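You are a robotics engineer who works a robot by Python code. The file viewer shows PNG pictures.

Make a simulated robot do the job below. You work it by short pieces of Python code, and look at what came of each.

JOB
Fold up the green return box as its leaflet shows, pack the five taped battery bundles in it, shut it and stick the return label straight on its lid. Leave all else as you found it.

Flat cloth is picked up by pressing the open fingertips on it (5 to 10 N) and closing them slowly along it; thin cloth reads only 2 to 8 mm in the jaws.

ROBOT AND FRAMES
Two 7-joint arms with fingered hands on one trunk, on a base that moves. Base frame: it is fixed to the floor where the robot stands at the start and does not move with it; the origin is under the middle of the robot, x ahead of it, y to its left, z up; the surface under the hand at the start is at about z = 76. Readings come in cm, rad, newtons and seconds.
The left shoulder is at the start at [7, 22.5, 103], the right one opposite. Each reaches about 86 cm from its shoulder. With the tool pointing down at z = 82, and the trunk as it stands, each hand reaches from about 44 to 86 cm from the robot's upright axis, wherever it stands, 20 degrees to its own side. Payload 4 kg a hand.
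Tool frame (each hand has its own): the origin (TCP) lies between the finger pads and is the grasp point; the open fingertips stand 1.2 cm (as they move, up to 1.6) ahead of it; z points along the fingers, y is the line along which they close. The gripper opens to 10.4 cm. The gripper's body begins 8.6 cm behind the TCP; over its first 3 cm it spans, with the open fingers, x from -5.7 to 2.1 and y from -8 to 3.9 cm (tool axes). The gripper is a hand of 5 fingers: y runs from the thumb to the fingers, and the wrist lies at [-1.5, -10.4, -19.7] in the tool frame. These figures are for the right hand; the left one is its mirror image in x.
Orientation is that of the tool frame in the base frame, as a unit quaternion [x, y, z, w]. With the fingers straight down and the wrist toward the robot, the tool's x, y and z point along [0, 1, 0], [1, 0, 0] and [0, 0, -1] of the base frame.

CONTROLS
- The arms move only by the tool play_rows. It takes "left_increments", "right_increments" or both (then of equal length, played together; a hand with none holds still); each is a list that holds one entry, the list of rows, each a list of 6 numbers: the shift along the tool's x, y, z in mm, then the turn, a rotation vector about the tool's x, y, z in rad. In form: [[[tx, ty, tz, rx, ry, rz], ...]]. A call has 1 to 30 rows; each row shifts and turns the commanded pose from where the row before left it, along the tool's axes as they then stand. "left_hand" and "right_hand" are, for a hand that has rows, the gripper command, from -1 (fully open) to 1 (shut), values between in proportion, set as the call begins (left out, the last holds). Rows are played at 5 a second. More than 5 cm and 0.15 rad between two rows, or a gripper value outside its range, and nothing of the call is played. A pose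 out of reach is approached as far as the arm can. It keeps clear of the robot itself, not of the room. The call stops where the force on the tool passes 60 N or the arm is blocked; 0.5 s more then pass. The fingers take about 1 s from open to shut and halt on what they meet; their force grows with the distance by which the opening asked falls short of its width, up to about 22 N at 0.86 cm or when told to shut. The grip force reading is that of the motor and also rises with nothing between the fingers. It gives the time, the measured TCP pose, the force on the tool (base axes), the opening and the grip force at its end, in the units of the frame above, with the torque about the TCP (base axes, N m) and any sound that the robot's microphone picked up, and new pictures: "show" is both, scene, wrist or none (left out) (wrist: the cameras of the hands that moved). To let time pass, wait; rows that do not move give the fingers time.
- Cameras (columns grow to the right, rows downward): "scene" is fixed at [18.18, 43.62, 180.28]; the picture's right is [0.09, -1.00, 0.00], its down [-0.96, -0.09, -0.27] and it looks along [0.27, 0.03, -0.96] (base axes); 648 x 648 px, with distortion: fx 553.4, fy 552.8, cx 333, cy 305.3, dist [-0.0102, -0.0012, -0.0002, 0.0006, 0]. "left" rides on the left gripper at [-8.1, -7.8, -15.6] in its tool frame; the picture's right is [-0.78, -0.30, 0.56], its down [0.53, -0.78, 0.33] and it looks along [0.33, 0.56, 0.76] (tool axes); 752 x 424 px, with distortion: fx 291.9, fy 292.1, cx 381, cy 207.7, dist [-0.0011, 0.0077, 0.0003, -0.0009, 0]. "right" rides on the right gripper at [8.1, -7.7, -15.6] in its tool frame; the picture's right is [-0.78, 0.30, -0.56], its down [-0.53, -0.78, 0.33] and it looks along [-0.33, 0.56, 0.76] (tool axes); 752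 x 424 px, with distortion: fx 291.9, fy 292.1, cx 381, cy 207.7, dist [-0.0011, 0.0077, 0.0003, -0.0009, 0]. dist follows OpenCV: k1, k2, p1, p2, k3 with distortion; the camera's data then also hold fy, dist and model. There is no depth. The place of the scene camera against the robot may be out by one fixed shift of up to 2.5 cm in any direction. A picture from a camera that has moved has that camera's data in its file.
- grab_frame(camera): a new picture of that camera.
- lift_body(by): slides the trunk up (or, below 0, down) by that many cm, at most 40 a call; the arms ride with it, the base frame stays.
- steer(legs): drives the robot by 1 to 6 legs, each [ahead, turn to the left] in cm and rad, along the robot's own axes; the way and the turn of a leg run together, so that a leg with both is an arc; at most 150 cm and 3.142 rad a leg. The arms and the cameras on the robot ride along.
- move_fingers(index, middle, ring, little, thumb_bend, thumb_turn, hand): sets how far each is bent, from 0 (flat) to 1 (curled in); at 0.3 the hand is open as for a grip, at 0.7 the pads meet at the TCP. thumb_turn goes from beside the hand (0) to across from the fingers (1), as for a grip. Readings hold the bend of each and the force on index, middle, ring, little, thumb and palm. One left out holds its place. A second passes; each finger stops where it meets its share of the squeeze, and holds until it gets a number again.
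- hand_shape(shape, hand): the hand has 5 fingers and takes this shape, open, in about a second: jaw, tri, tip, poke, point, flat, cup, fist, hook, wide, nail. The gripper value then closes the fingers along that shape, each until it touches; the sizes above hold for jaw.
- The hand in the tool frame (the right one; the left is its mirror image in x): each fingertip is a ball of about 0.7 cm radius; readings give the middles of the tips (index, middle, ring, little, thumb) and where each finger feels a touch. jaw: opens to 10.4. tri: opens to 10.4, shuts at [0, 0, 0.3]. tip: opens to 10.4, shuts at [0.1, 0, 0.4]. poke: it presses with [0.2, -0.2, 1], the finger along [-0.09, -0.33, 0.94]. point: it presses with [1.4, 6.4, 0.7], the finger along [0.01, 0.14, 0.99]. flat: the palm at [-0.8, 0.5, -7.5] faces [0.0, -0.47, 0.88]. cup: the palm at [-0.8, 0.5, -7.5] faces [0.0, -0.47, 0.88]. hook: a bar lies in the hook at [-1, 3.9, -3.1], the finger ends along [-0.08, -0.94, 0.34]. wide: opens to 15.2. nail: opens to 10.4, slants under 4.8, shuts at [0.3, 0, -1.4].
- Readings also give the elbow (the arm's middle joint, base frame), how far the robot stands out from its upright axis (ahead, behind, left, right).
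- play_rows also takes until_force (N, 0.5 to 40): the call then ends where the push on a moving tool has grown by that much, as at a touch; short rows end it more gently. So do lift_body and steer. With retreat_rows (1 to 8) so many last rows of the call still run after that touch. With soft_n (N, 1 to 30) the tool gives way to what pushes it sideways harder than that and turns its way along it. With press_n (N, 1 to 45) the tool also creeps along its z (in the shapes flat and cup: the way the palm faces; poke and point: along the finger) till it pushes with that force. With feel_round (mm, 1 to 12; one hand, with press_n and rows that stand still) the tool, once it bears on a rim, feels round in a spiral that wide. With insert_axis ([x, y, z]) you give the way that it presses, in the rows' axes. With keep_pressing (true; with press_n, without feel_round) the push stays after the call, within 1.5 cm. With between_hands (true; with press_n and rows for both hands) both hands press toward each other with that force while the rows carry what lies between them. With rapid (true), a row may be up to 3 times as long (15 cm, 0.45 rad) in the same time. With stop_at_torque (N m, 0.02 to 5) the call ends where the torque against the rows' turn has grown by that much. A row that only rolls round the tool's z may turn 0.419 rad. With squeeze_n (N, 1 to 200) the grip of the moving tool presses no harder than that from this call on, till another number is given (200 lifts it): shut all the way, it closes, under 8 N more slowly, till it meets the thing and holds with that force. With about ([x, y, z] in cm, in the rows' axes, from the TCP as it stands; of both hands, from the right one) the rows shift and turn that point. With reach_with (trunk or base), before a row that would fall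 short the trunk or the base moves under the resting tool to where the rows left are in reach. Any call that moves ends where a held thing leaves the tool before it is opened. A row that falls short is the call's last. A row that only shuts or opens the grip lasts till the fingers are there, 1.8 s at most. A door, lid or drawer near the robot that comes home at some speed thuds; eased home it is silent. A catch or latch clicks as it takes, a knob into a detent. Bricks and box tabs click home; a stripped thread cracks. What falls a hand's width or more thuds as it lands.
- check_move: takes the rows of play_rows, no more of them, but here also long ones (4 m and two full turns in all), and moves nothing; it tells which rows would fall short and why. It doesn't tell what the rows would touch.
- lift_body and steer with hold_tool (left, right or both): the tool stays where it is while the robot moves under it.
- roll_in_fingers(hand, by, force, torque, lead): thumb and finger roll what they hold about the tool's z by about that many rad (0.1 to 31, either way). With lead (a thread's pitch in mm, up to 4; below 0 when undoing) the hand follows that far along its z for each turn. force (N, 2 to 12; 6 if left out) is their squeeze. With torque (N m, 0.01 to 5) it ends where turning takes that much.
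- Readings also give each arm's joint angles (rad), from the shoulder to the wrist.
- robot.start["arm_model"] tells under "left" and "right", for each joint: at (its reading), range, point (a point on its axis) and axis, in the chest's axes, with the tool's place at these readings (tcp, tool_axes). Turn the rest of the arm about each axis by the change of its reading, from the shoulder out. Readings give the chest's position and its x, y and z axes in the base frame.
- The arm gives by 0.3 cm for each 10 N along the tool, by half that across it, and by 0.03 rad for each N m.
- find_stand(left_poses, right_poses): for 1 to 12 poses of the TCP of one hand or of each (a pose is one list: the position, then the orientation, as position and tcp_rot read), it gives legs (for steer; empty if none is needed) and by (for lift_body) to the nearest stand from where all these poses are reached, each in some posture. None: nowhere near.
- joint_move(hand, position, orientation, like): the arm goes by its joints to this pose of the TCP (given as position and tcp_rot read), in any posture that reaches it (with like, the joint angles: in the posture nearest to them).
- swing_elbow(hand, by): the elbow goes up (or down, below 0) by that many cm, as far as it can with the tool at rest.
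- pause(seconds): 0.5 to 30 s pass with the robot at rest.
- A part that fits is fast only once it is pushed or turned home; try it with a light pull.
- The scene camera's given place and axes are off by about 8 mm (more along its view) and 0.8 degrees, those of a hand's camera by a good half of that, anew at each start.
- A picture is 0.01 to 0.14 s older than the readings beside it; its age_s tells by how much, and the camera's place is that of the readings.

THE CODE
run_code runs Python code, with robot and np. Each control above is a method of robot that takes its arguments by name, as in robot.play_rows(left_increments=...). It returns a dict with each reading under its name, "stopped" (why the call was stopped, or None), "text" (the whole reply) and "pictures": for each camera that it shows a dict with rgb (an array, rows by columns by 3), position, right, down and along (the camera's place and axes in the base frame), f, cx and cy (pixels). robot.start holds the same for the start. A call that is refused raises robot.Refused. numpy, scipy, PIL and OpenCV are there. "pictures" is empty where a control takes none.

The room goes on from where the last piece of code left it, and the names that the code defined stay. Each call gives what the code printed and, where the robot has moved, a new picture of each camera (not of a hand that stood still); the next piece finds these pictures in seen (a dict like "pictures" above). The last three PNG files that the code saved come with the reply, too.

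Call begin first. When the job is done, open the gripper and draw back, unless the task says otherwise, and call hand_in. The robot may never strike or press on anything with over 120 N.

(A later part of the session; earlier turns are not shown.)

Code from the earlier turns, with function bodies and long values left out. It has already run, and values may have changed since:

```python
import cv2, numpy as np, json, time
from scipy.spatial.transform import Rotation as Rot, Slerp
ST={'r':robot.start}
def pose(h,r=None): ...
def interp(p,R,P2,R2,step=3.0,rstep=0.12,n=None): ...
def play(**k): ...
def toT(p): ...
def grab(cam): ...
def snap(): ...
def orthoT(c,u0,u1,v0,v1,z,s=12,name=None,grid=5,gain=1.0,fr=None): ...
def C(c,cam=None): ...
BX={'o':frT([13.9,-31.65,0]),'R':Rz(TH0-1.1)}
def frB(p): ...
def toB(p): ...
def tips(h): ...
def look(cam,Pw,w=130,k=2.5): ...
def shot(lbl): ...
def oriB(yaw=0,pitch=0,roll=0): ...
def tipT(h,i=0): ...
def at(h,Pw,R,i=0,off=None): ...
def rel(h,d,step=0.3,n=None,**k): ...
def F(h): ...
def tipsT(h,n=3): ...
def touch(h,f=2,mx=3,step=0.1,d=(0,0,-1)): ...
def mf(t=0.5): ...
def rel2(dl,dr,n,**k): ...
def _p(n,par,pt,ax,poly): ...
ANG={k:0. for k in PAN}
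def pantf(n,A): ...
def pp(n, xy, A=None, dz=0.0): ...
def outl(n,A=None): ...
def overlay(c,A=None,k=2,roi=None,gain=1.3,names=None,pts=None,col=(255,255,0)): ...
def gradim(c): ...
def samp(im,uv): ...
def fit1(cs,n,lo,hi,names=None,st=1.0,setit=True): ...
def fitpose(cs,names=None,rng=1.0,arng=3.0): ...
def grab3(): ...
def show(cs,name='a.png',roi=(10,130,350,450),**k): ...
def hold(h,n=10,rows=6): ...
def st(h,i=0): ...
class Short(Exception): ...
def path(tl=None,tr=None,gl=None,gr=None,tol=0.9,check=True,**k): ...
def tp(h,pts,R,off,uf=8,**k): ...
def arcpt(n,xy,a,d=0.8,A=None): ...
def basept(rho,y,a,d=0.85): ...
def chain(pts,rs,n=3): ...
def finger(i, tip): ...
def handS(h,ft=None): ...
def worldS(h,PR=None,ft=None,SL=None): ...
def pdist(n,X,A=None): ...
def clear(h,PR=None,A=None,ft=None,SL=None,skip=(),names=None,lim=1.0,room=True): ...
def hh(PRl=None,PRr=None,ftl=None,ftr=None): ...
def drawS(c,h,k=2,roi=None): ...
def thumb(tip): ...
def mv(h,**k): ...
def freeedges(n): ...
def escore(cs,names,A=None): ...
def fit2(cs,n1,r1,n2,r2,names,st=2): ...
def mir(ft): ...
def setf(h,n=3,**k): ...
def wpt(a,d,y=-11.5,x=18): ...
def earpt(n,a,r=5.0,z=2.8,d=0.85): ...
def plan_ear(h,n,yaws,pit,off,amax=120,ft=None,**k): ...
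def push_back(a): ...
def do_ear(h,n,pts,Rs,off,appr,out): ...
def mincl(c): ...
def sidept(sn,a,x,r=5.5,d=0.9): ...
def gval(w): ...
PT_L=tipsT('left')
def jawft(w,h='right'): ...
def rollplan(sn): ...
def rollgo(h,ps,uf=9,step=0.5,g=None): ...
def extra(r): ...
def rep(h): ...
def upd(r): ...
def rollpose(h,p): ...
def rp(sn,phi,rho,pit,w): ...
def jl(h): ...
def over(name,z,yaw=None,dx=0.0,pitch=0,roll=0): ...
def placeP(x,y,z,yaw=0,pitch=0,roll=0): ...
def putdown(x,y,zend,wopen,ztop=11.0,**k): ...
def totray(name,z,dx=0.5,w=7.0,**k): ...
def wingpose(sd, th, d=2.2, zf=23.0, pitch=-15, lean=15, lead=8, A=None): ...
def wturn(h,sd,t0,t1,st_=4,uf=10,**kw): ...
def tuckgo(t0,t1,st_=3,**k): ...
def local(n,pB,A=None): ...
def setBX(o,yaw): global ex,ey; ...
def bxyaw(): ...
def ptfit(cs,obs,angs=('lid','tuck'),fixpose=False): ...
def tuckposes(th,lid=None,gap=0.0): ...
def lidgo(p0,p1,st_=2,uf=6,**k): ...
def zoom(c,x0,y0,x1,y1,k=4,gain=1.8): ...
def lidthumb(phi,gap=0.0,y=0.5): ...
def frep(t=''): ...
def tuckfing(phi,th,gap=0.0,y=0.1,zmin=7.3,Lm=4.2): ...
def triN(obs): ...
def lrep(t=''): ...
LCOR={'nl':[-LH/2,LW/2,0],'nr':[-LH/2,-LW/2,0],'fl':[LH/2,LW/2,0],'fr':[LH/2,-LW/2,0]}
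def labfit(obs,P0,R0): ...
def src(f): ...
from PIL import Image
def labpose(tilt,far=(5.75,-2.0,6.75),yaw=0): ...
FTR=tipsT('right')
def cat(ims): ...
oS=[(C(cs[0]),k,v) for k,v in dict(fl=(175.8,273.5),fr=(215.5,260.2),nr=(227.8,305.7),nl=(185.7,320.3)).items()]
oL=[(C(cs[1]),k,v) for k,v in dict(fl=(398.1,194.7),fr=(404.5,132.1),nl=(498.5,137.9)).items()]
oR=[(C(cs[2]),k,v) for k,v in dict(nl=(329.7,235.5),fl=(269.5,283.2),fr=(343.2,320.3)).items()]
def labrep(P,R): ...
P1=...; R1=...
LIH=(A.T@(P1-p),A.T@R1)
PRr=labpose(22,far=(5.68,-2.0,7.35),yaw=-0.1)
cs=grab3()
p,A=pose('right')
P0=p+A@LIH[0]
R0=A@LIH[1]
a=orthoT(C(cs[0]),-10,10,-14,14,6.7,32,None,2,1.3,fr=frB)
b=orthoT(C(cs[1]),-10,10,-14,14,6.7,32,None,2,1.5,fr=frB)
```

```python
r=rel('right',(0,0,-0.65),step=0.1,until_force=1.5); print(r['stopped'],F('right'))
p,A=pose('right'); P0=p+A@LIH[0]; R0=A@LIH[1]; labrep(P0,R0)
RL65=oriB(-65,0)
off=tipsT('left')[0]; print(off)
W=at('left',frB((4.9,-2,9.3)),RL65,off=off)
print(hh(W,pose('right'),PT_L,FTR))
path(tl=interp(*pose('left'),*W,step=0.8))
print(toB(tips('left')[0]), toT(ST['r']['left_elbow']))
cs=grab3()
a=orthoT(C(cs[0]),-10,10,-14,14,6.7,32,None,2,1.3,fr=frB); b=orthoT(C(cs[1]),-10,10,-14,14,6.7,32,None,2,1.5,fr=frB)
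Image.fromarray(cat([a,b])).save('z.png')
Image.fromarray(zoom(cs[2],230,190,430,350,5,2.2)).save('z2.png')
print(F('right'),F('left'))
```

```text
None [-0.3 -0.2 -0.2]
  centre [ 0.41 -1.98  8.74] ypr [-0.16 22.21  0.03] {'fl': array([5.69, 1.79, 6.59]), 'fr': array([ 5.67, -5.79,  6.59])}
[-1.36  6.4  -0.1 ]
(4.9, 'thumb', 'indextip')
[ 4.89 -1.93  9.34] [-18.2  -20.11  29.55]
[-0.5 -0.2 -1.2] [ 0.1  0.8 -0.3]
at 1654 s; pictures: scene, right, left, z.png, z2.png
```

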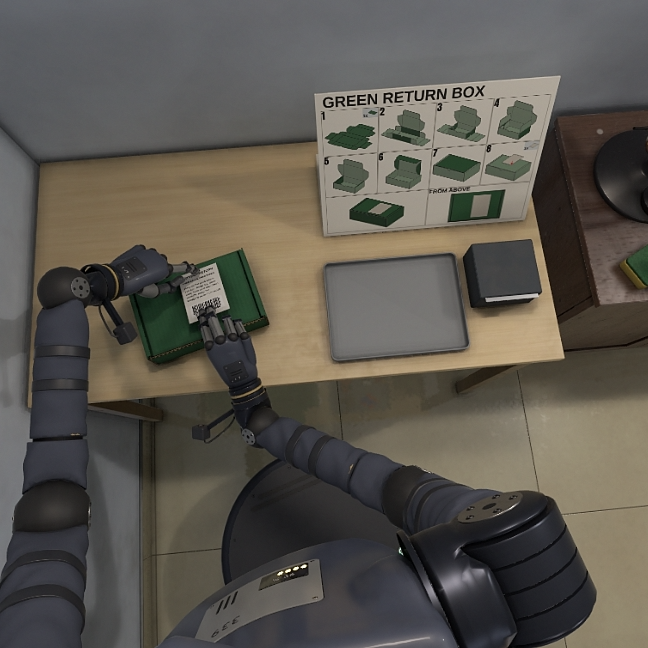

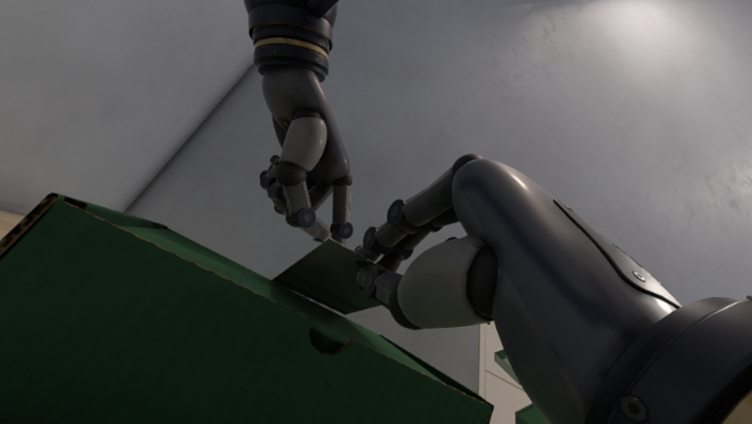

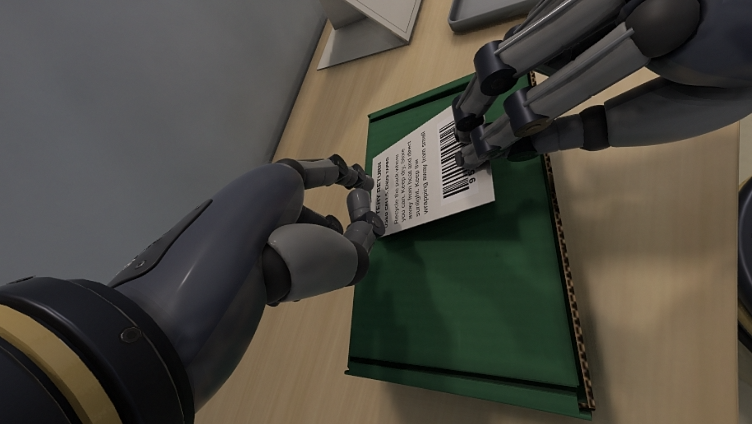

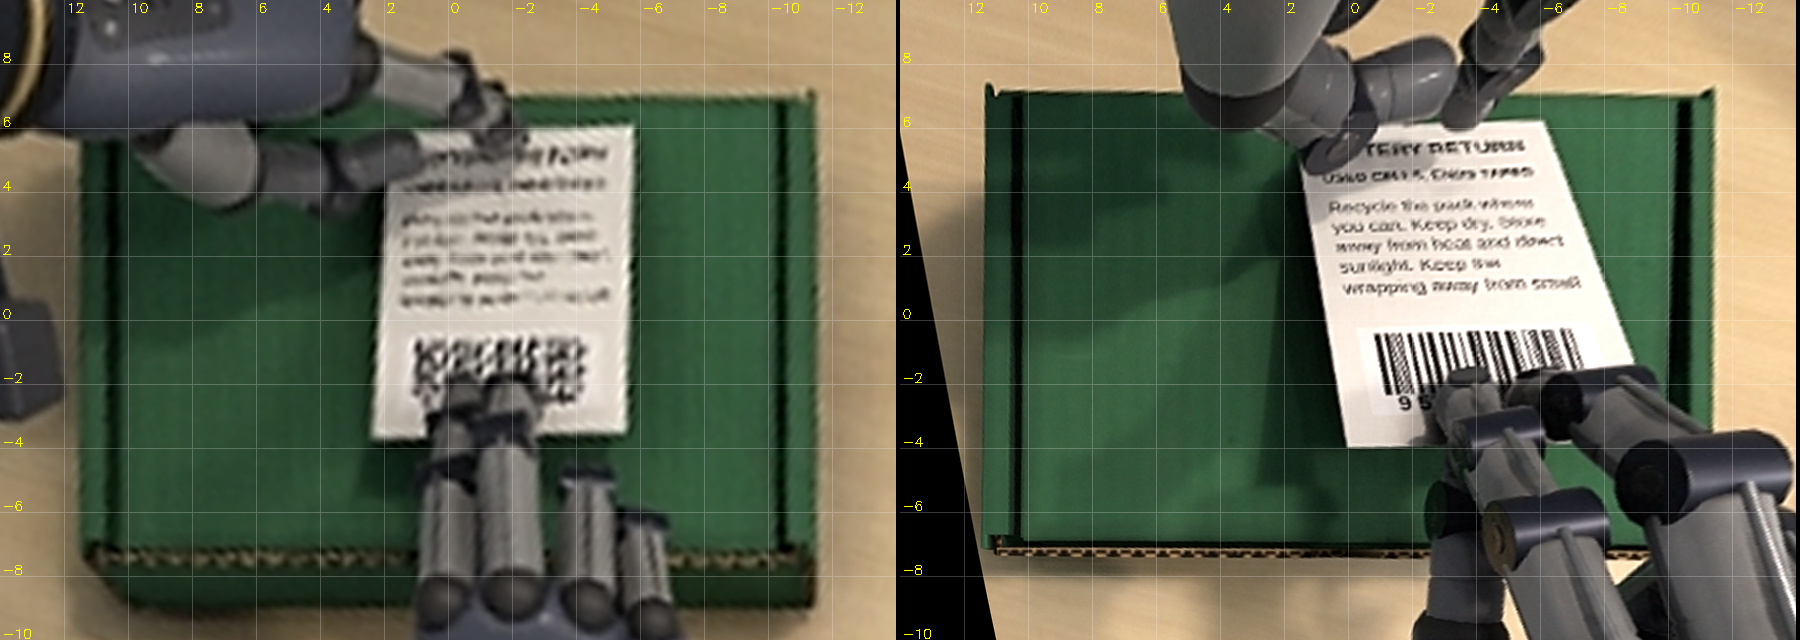

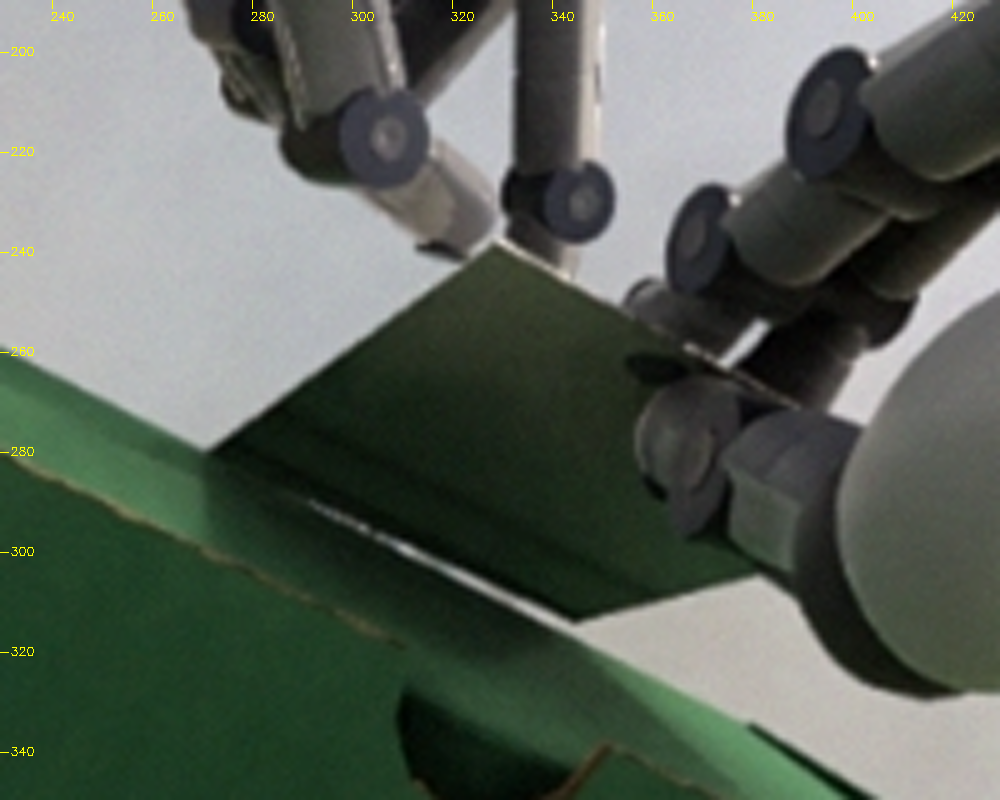

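```python
r=rel('right',BX['R']@np.array([-0.2,0,-0.05]),step=0.07); print(r['stopped'],F('right'))
print(touch('left',1.5,2.2,step=0.1), toB(tips('left')[0]), F('left'), ST['r']['left_finger forces'])
hold('left',3,rows=5)
print(toB(tips('left')[0]),F('left'),F('right'))
cs=grab3()
a=orthoT(C(cs[0]),-10,10,-14,14,6.7,32,None,2,1.3,fr=frB); b=orthoT(C(cs[1]),-10,10,-14,14,6.7,32,None,2,1.5,fr=frB)
Image.fromarray(cat([a,b])).save('z.png')
Image.fromarray(zoom(cs[2],230,190,430,350,5,2.2)).save('z2.png')
print({k:v for k,v in ST['r'].items() if k.startswith('right') and ('bend' in k or 'finger' in k)})
```

```text
None [ 0.   0.2 -0.1]
True [ 4.87 -1.92  7.75] [-0.4  0.5  2.1] [1.4, 0.0, 0.1, 0.0, 0.0, 0.0]
hold left None [1.2 0.  1.7] [2.2, 0.0, 0.0, 0.0, 0.1, 0.0]
[ 4.94 -1.79  7.65] [1.2 0.  1.7] [-0.8 -0.5  0.6]
{'right_bend': [0.7, 0.71, 1.0, 1.0, 0.7, 1.0], 'right_finger forces': [4.8, 3.4, 0.0, 0.0, 8.4, 0.1], 'right_fingertips': [[0.94, 0.38, 0.43], [-0.84, 0.34, 0.29], [-2.5, -0.41, -6.52], [-3.69, -0.64, -7.09], [0.08, -0.67, 0.33]]}
at 1660 s; pictures: scene, left, z.png, z2.png
```

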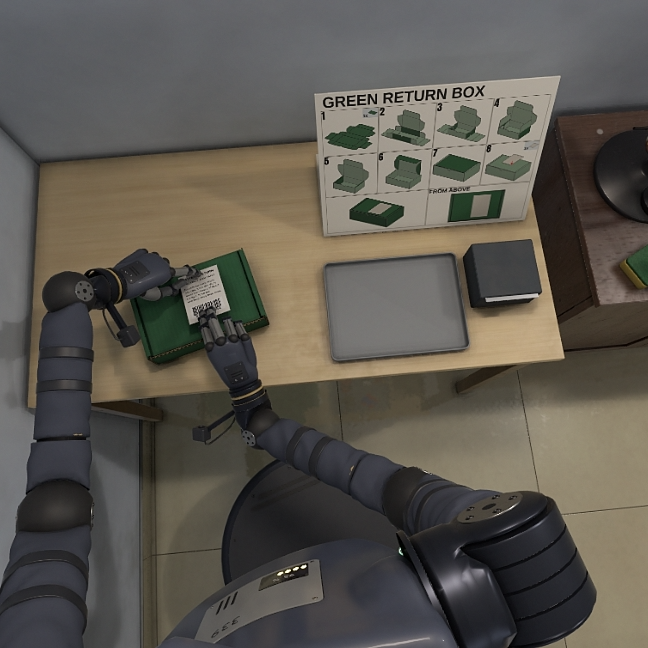

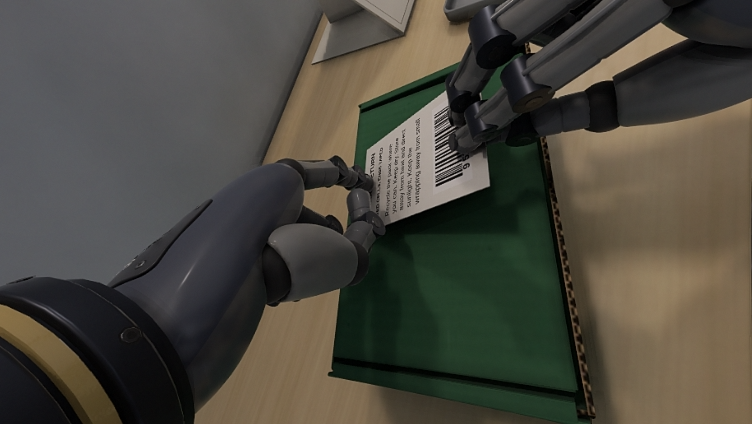

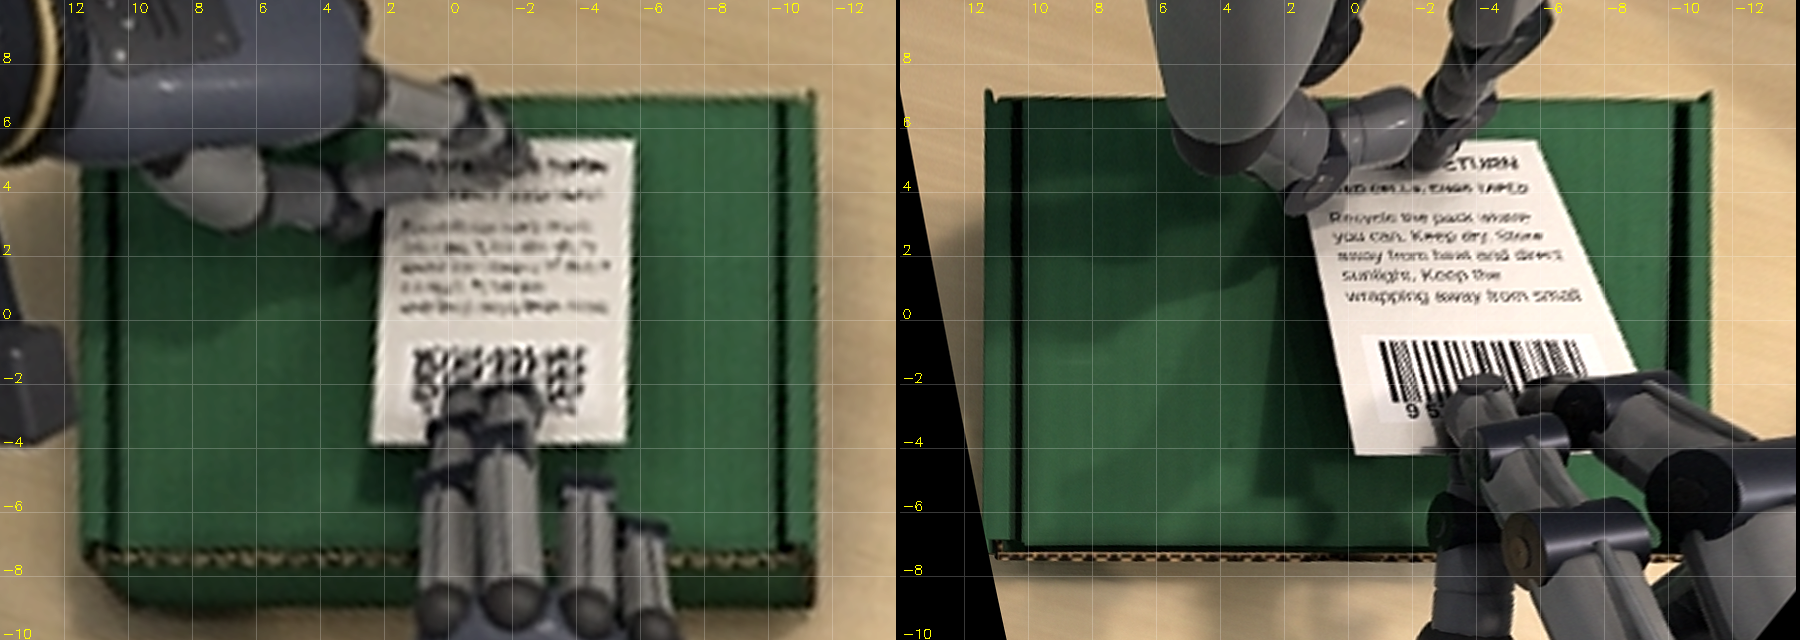

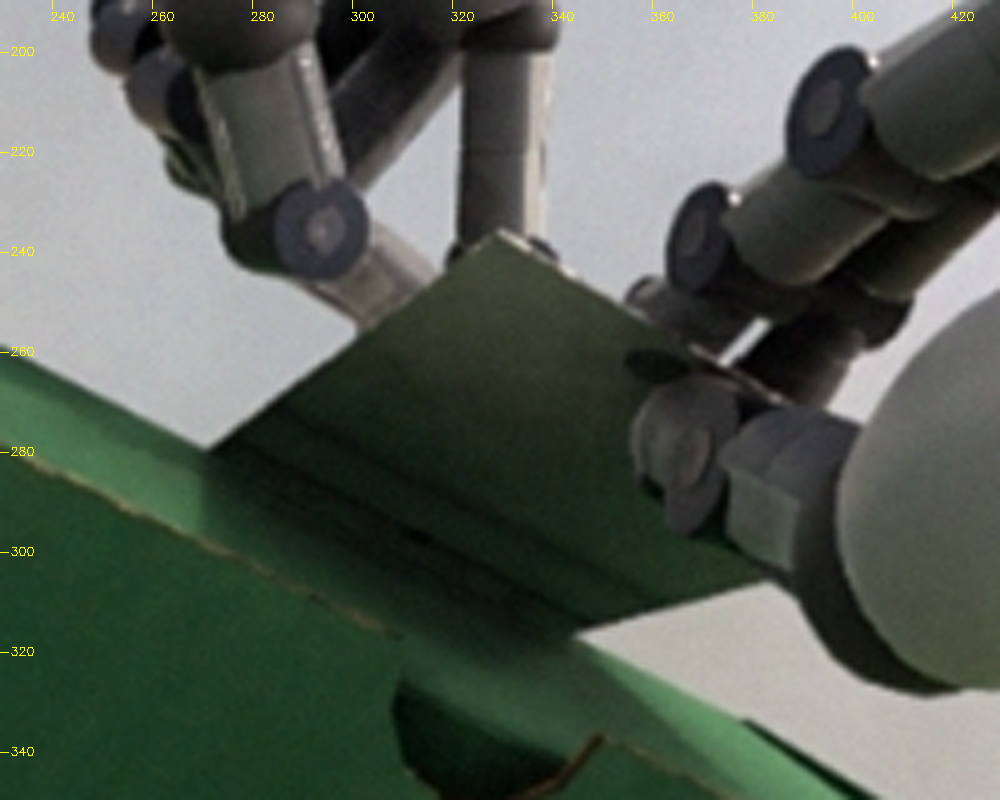

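```python
r=mv('right',index=0.55,middle=0.55); print(r['stopped'],r['text'][:300])
print(toB(tips('left')[0]),F('left'),F('right'),ST['r']['left_finger forces'])
print({k:v for k,v in ST['r'].items() if k.startswith('right') and ('bend' in k or 'finger' in k)})
def look():
    global cs
    cs=grab3()
    a=orthoT(C(cs[0]),-10,10,-14,14,6.6,32,None,2,1.3,fr=frB); b=orthoT(C(cs[1]),-10,10,-14,14,6.6,32,None,2,1.5,fr=frB)
    Image.fromarray(cat([a,b])).save('z.png')
look()
Image.fromarray(zoom(cs[2],230,190,430,350,5,2.2)).save('z2.png')
```

```text
None t: 1661.7
left_position: [45.47, 74.97, 83.61]
left_tcp_rot: [0.906, 0.424, 0.0, 0.003]
left_contact_force: [0.8, 0.0, 2.3]
left_mean force: [1.02, 0.36, 2.57]
left_still pressing with: 3
left_moment: [-0.13, -0.15, 0.08]
left_grip_width: 9.6
left_grasp_force: 0.1
left_shape: point
left_bend: [0.29,
[ 4.94 -1.82  7.68] [0.8 0.  2.3] [0.2 1.3 0.3] [2.7, 0.0, 0.0, 0.0, 0.1, 0.1]
{'right_bend': [0.6, 0.65, 1.0, 1.0, 0.69, 1.0], 'right_finger forces': [0.0, 0.0, 0.0, 0.1, 0.2, 0.0], 'right_fingertips': [[1.02, 1.19, 0.74], [-0.69, 1.23, 0.39], [-2.5, -0.41, -6.52], [-3.54, -0.59, -7.12], [0.12, -0.84, 0.28]]}
at 1662 s; pictures: scene, right, left, z.png, z2.png
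```

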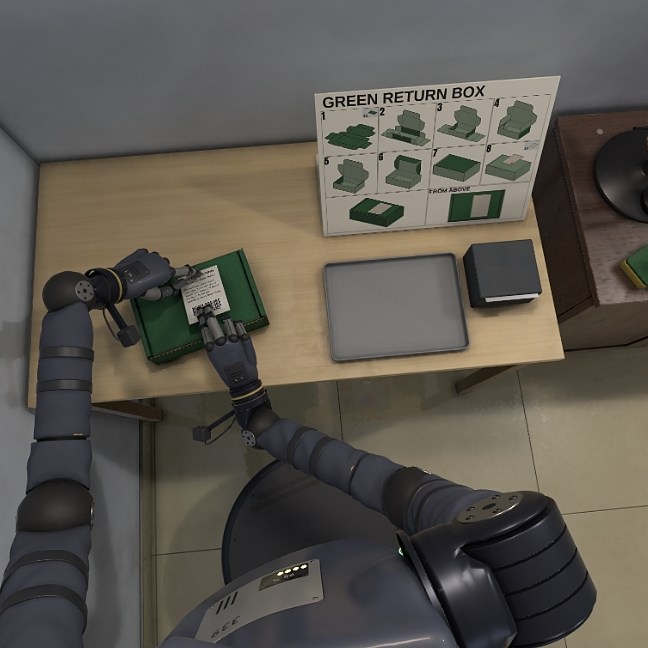

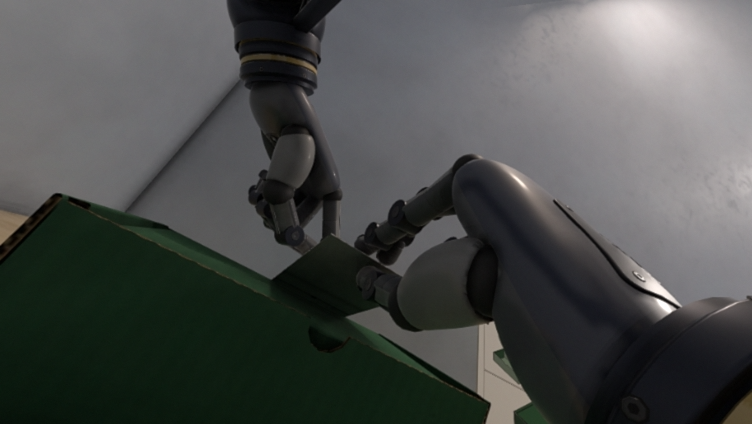

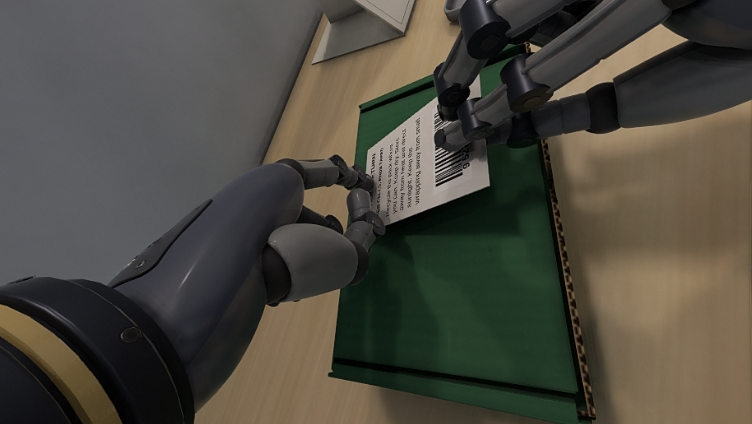

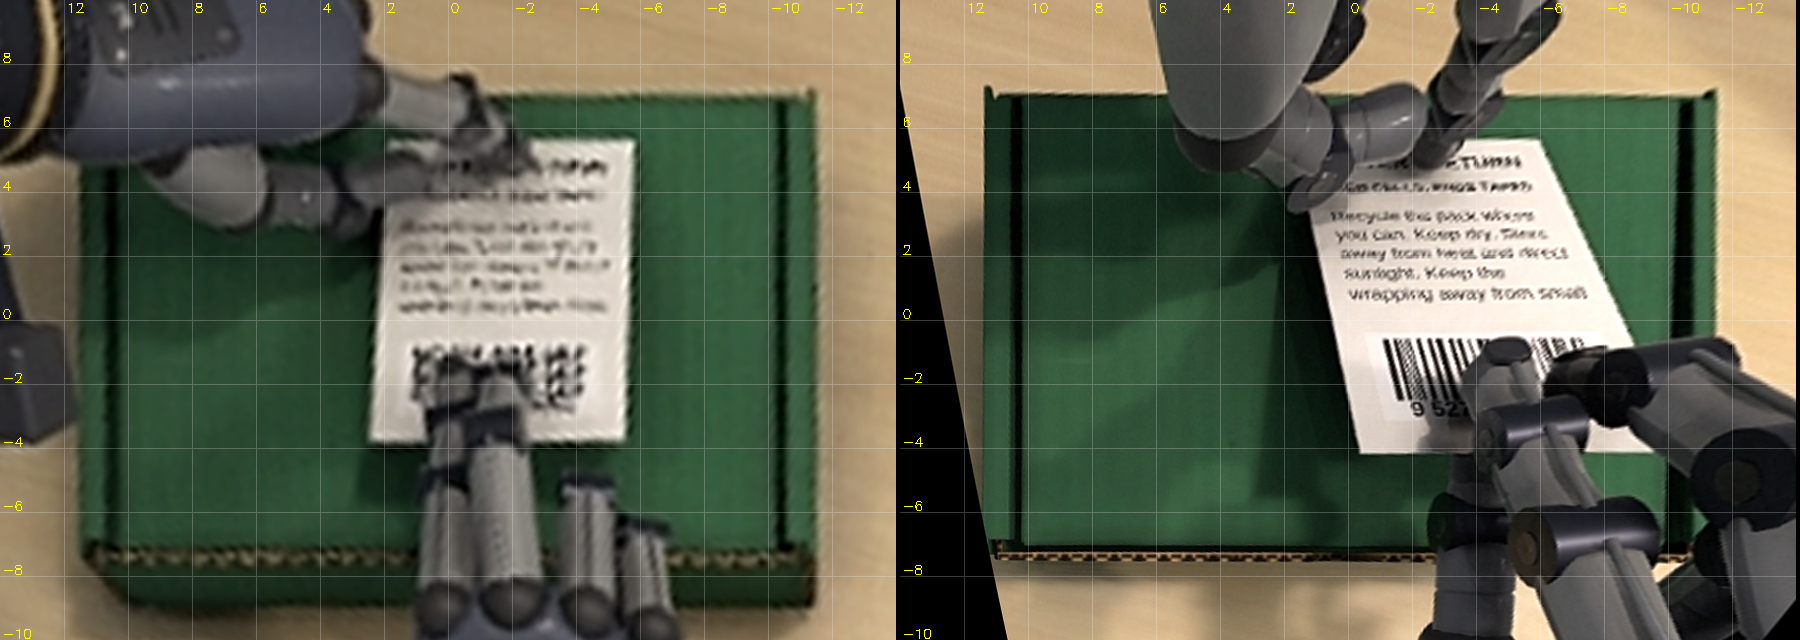

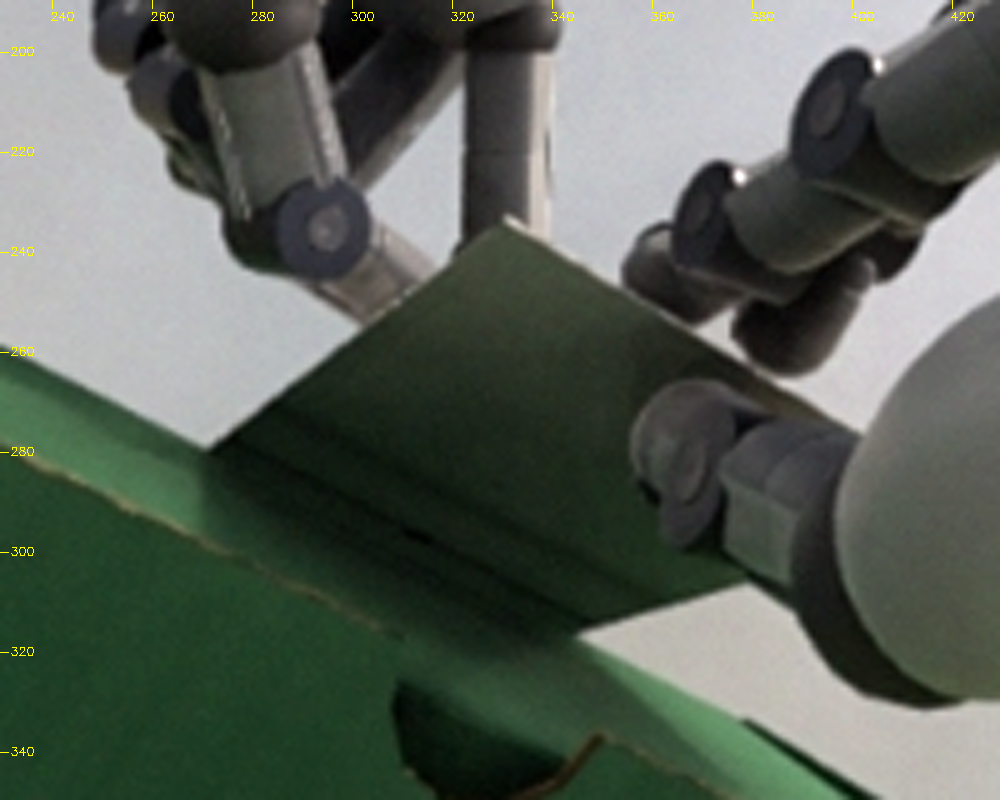

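```python
p,A=pose('right'); FTR=tipsT('right')
print(toB(tips('right')[4]))
steps=[(-1.0,0,-0.35),(-0.8,0,-0.4),(-0.6,0,-0.25),(-1.6,0,0)]
q=p.copy(); ok=True
for s in steps:
    q=q+BX['R']@np.array(s); c=clear('right',(q,A),ANG,ft=FTR,lim=2); print(toB(q),c)
    if c and min(v[0] for v in c.values())<0.3: ok=False
if ok:
    for s in steps:
        r=rel('right',BX['R']@np.array(s),step=0.15,until_force=3); print(r['stopped'],F('right'),F('left'),ST['r']['right_finger forces'],r.get('sound'))
        if r['stopped']: break
    print(toB(tips('left')[0]),toB(tips('right')[4]))
    look()
```

```text
[-4.39 -1.82  9.83]
[-5.46 -1.76 10.27] {'front': (0.3, 'thumb'), 'lid': (0.9, 'thumb'), 'tuck': (0.9, 'thumb')}
[-6.26 -1.76  9.87] {'front': (0.3, 'thumb'), 'lid': (1.0, 'thumb'), 'tuck': (1.1, 'thumb')}
[-6.86 -1.76  9.62] {'front': (0.4, 'thumb'), 'lid': (1.2, 'thumb'), 'tuck': (1.2, 'thumb')}
[-8.46 -1.76  9.62] {'front': (1.4, 'thumbtip')}
None [-0.3 -0.3 -0.5] [0.1 0.1 1.9] [0.1, 0.0, 0.0, 0.1, 0.2, 0.1] None
None [0.1 0.2 0. ] [ 0.6 -0.3  2.6] [0.1, 0.0, 0.1, 0.0, 0.3, 0.1] None
None [ 0.2  0.5 -0.4] [-0.3  1.7  2.5] [0.0, 0.0, 0.0, 0.0, 0.0, 0.0] None
None [0.3 0.3 1. ] [-1.1  1.2  1.9] [0.0, 0.0, 0.0, 0.0, 0.0, 0.1] None
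[ 4.76 -1.87  7.28] [-8.45 -1.96  8.95]
at 1671 s; pictures: scene, right, left, z.png
```

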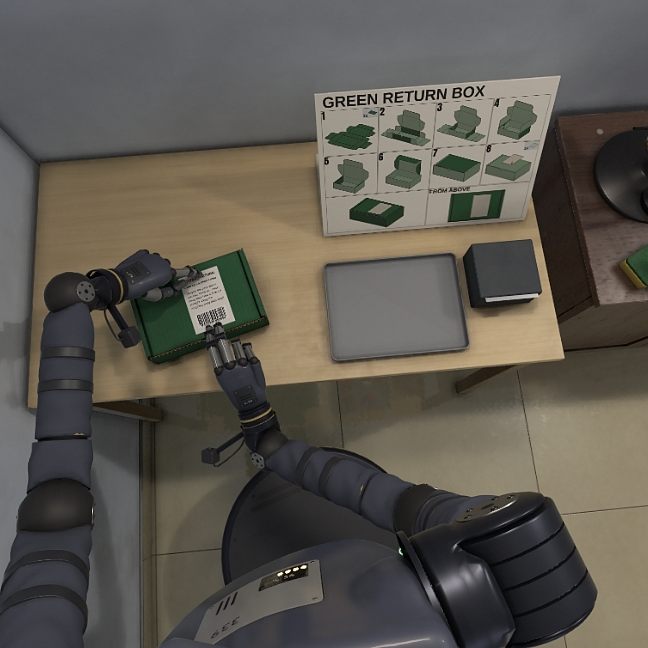

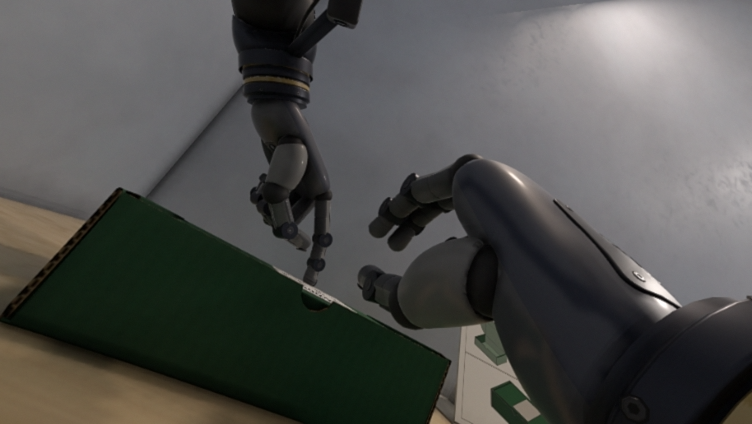

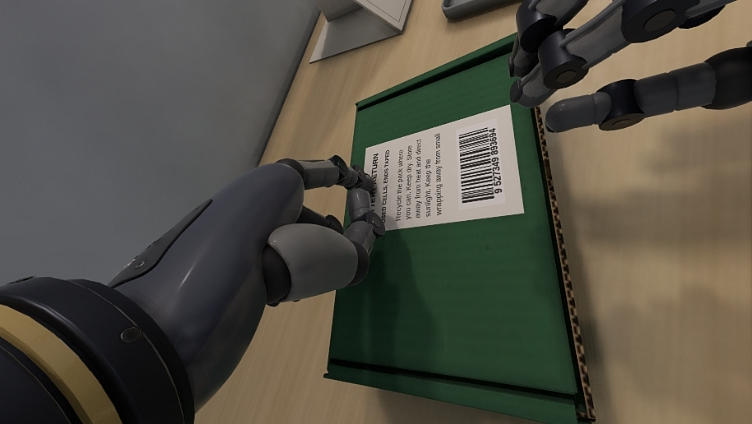

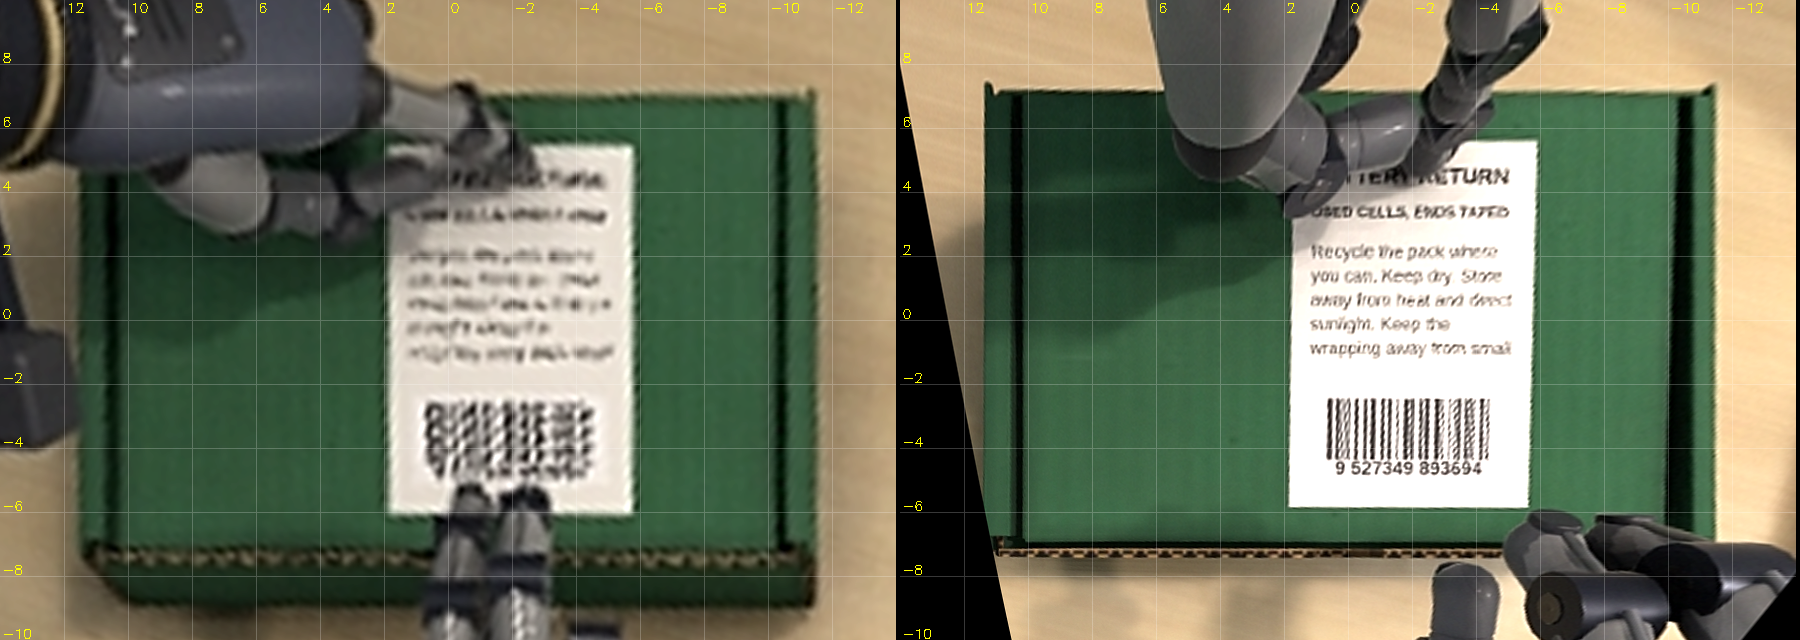

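```python
r=rel('right',BX['R']@np.array([-6,0,2.5]),step=0.8)
r=rel('right',BX['R']@np.array([-2,-10,6]),step=1.5)
def press_here(n=7,rows=7):
    r=play(left_increments=[[[0.]*6]*rows],press_n=n)
    print('  press',r['stopped'],toB(tips('left')[0]),F('left'),r['left_finger forces'][0],[l for l in r['text'].split('\n') if 'sound' in l or 'heard' in l])
def press_at(x,y,n=7):
    off=PT_L[0]
    W=at('left',frB((x,y,8.7)),RL65,off=off)
    path(tl=interp(*pose('left'),*W,step=1.0),tol=1.2)
    t=touch('left',1.5,2.4,step=0.15); print((x,y),t,toB(tips('left')[0]))
    if t: press_here(n)
    rel('left',(0,0,1.6),step=0.4)
press_here(7)
rel('left',(0,0,1.8),step=0.4); print(toB(tips('left')[0]))
press_at(0,-2)
look()
```

```text
press None [ 4.74 -2.04  7.36] [-2.6  1.1  6.9] 6.2 []
[ 5.   -1.89  8.5 ]
(0, -2) True [ 0.16 -2.2   7.22]
  press None [ 0.22 -2.26  7.03] [-2.2  1.6  6.6] 6.3 []
at 1686 s; pictures: scene, right, left, z.png
```

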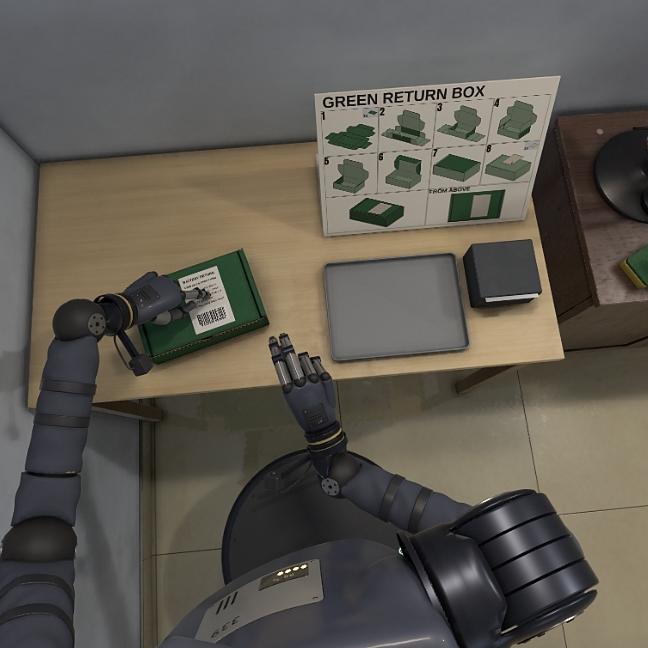

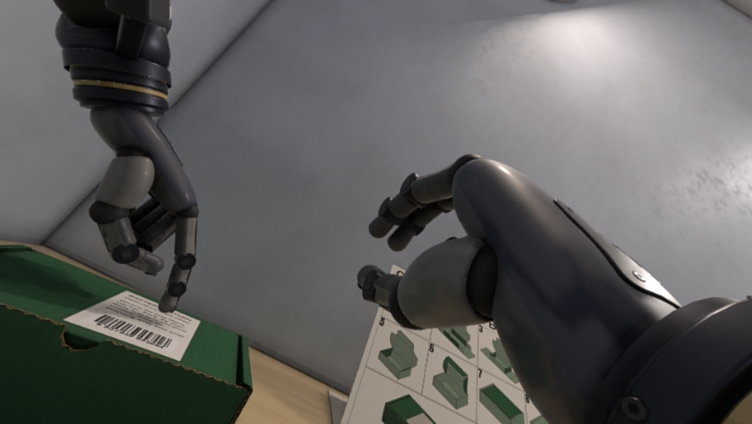

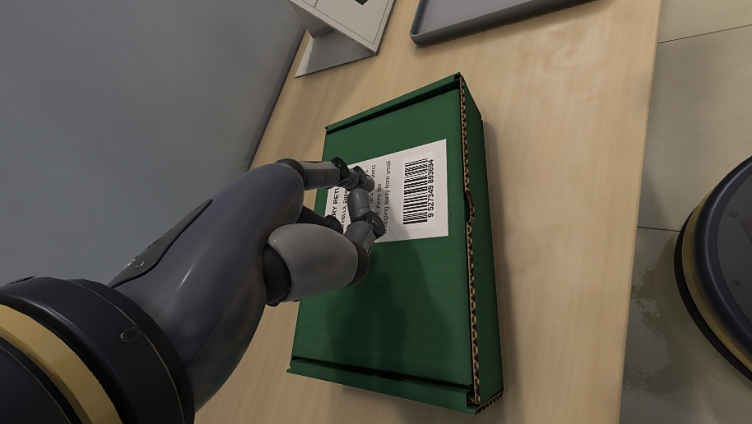

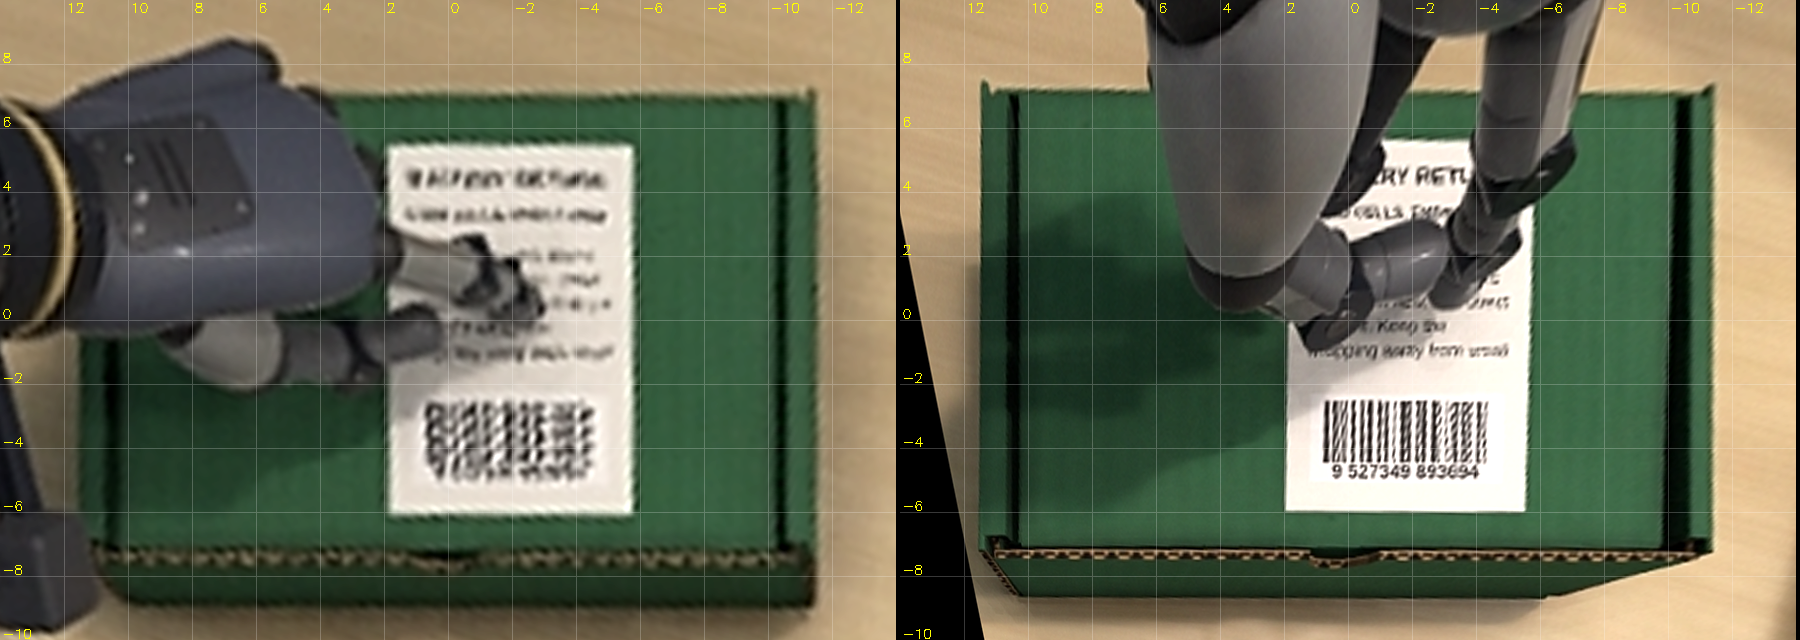

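```python
for x,y in ((-4.7,-2),(-4.7,-4.7),(-0.2,-4.7),(4.4,-4.7),(4.4,0.8),(-0.2,0.8),(-4.7,0.8)):
    if toT(ST['r']['left_elbow'])[1]>-16:
        upd(robot.swing_elbow(hand='left',by=-4))
    press_at(x,y,7); print('   elbow',toT(ST['r']['left_elbow']))
look()
```

```text
elbow swung to [-26.11 -24.64  23.98]
(-4.7, -2) True [-4.5  -1.91  6.95]
  press None [-4.5  -2.07  6.89] [-1.2  1.3  6.8] 7.2 []
   elbow [-26.76 -18.67  25.07]
(-4.7, -4.7) True [-4.52 -4.72  7.  ]
  press None [-4.55 -4.89  6.98] [-2.1  0.9  6.8] 7.1 []
   elbow [-25.81 -19.45  25.61]
(-0.2, -4.7) True [-0.24 -4.65  7.16]
  press None [-0.24 -4.71  7.2 ] [-2.5  1.6  6.4] 6.5 []
   elbow [-21.8  -18.8   27.77]
(4.4, -4.7) True [ 4.47 -4.73  7.33]
  press None [ 4.4  -4.75  7.14] [-2.5  1.2  6.8] 6.6 []
   elbow [-18.06 -20.29  29.99]
(4.4, 0.8) True [4.41 0.76 7.44]
  press None [4.46 0.89 7.36] [-2.2  0.9  6.9] 6.7 []
   elbow [-19.16 -17.3   30.29]
elbow swung to [-22.47 -24.54  25.88]
(-0.2, 0.8) True [-0.33  0.69  7.04]
  press None [-0.17  0.68  7.1 ] [-2.5  0.5  6.3] 6.6 []
   elbow [-23.8  -17.87  27.14]
(-4.7, 0.8) True [-4.46  0.72  7.  ]
  press None [-4.62  0.75  7.12] [-1.5  1.1  6.6] 6.8 []
   elbow [-28.05 -17.48  25.23]
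at 1739 s; pictures: scene, left, z.png
```

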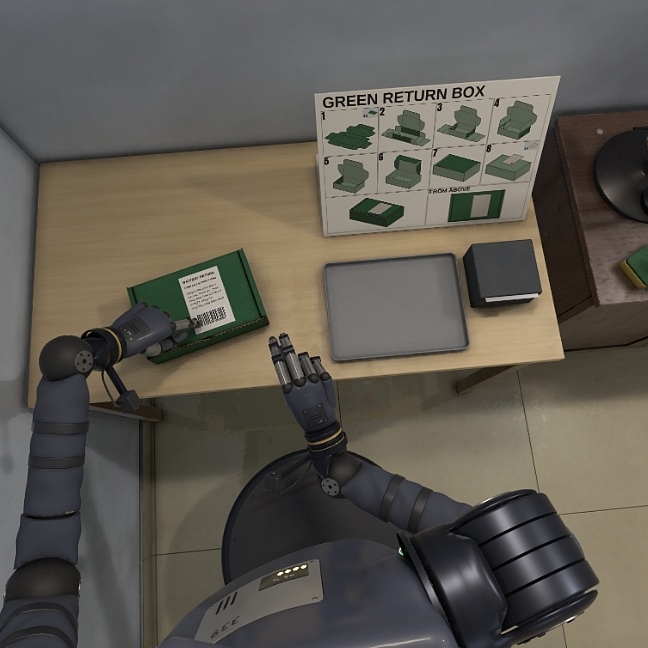

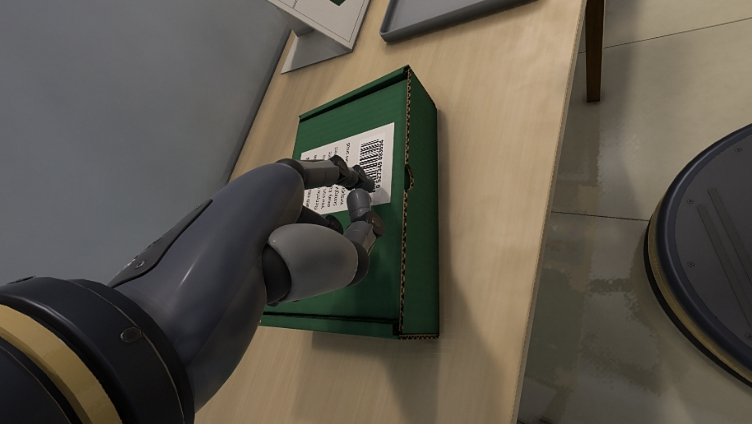

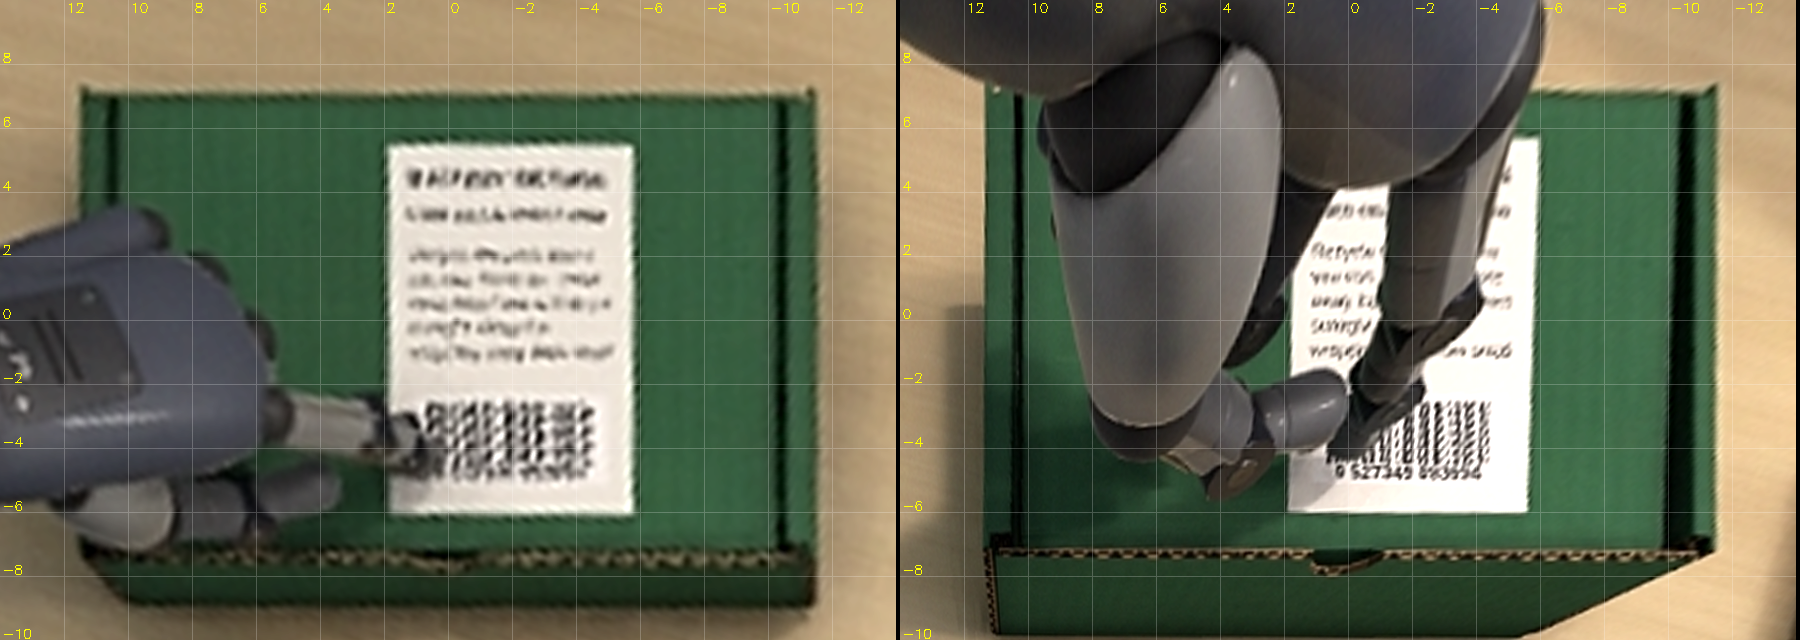

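```python
c0=grab('scene')
W=at('left',frB((-1.0,-2,8.7)),RL65,off=PT_L[0])
path(tl=interp(*pose('left'),*W,step=1.0),tol=1.2)
print(touch('left',1.5,2.4,step=0.15)); press_here(3,4)
for i in range(3):
    r=rel('left',BX['R']@np.array([0.3,0,0]),step=0.1,press_n=3)
    print(toB(tips('left')[0]),np.round(BX['R'].T@F('left'),1),r['left_finger forces'][0])
rel('left',(0,0,2.0),step=0.4)
W=at('left',frB((-1.0,3,14)),RL65,off=PT_L[0])
path(tl=interp(*pose('left'),*W,step=1.0),tol=1.2)
look()
```

```text
True
  press None [-0.88 -1.87  6.94] [-0.1 -0.3  1.3] 2.5 []
[-0.87 -2.06  6.97] [-0.8 -0.2  2.8] 3.1
[-0.37 -1.83  7.05] [-0.9 -0.9  2.2] 2.7
[ 0.04 -1.8   7.14] [-1.4 -1.   3.5] 2.8
elbow swung to [-23.28 -25.32  25.27]
at 1755 s; pictures: scene, left, z.png
```

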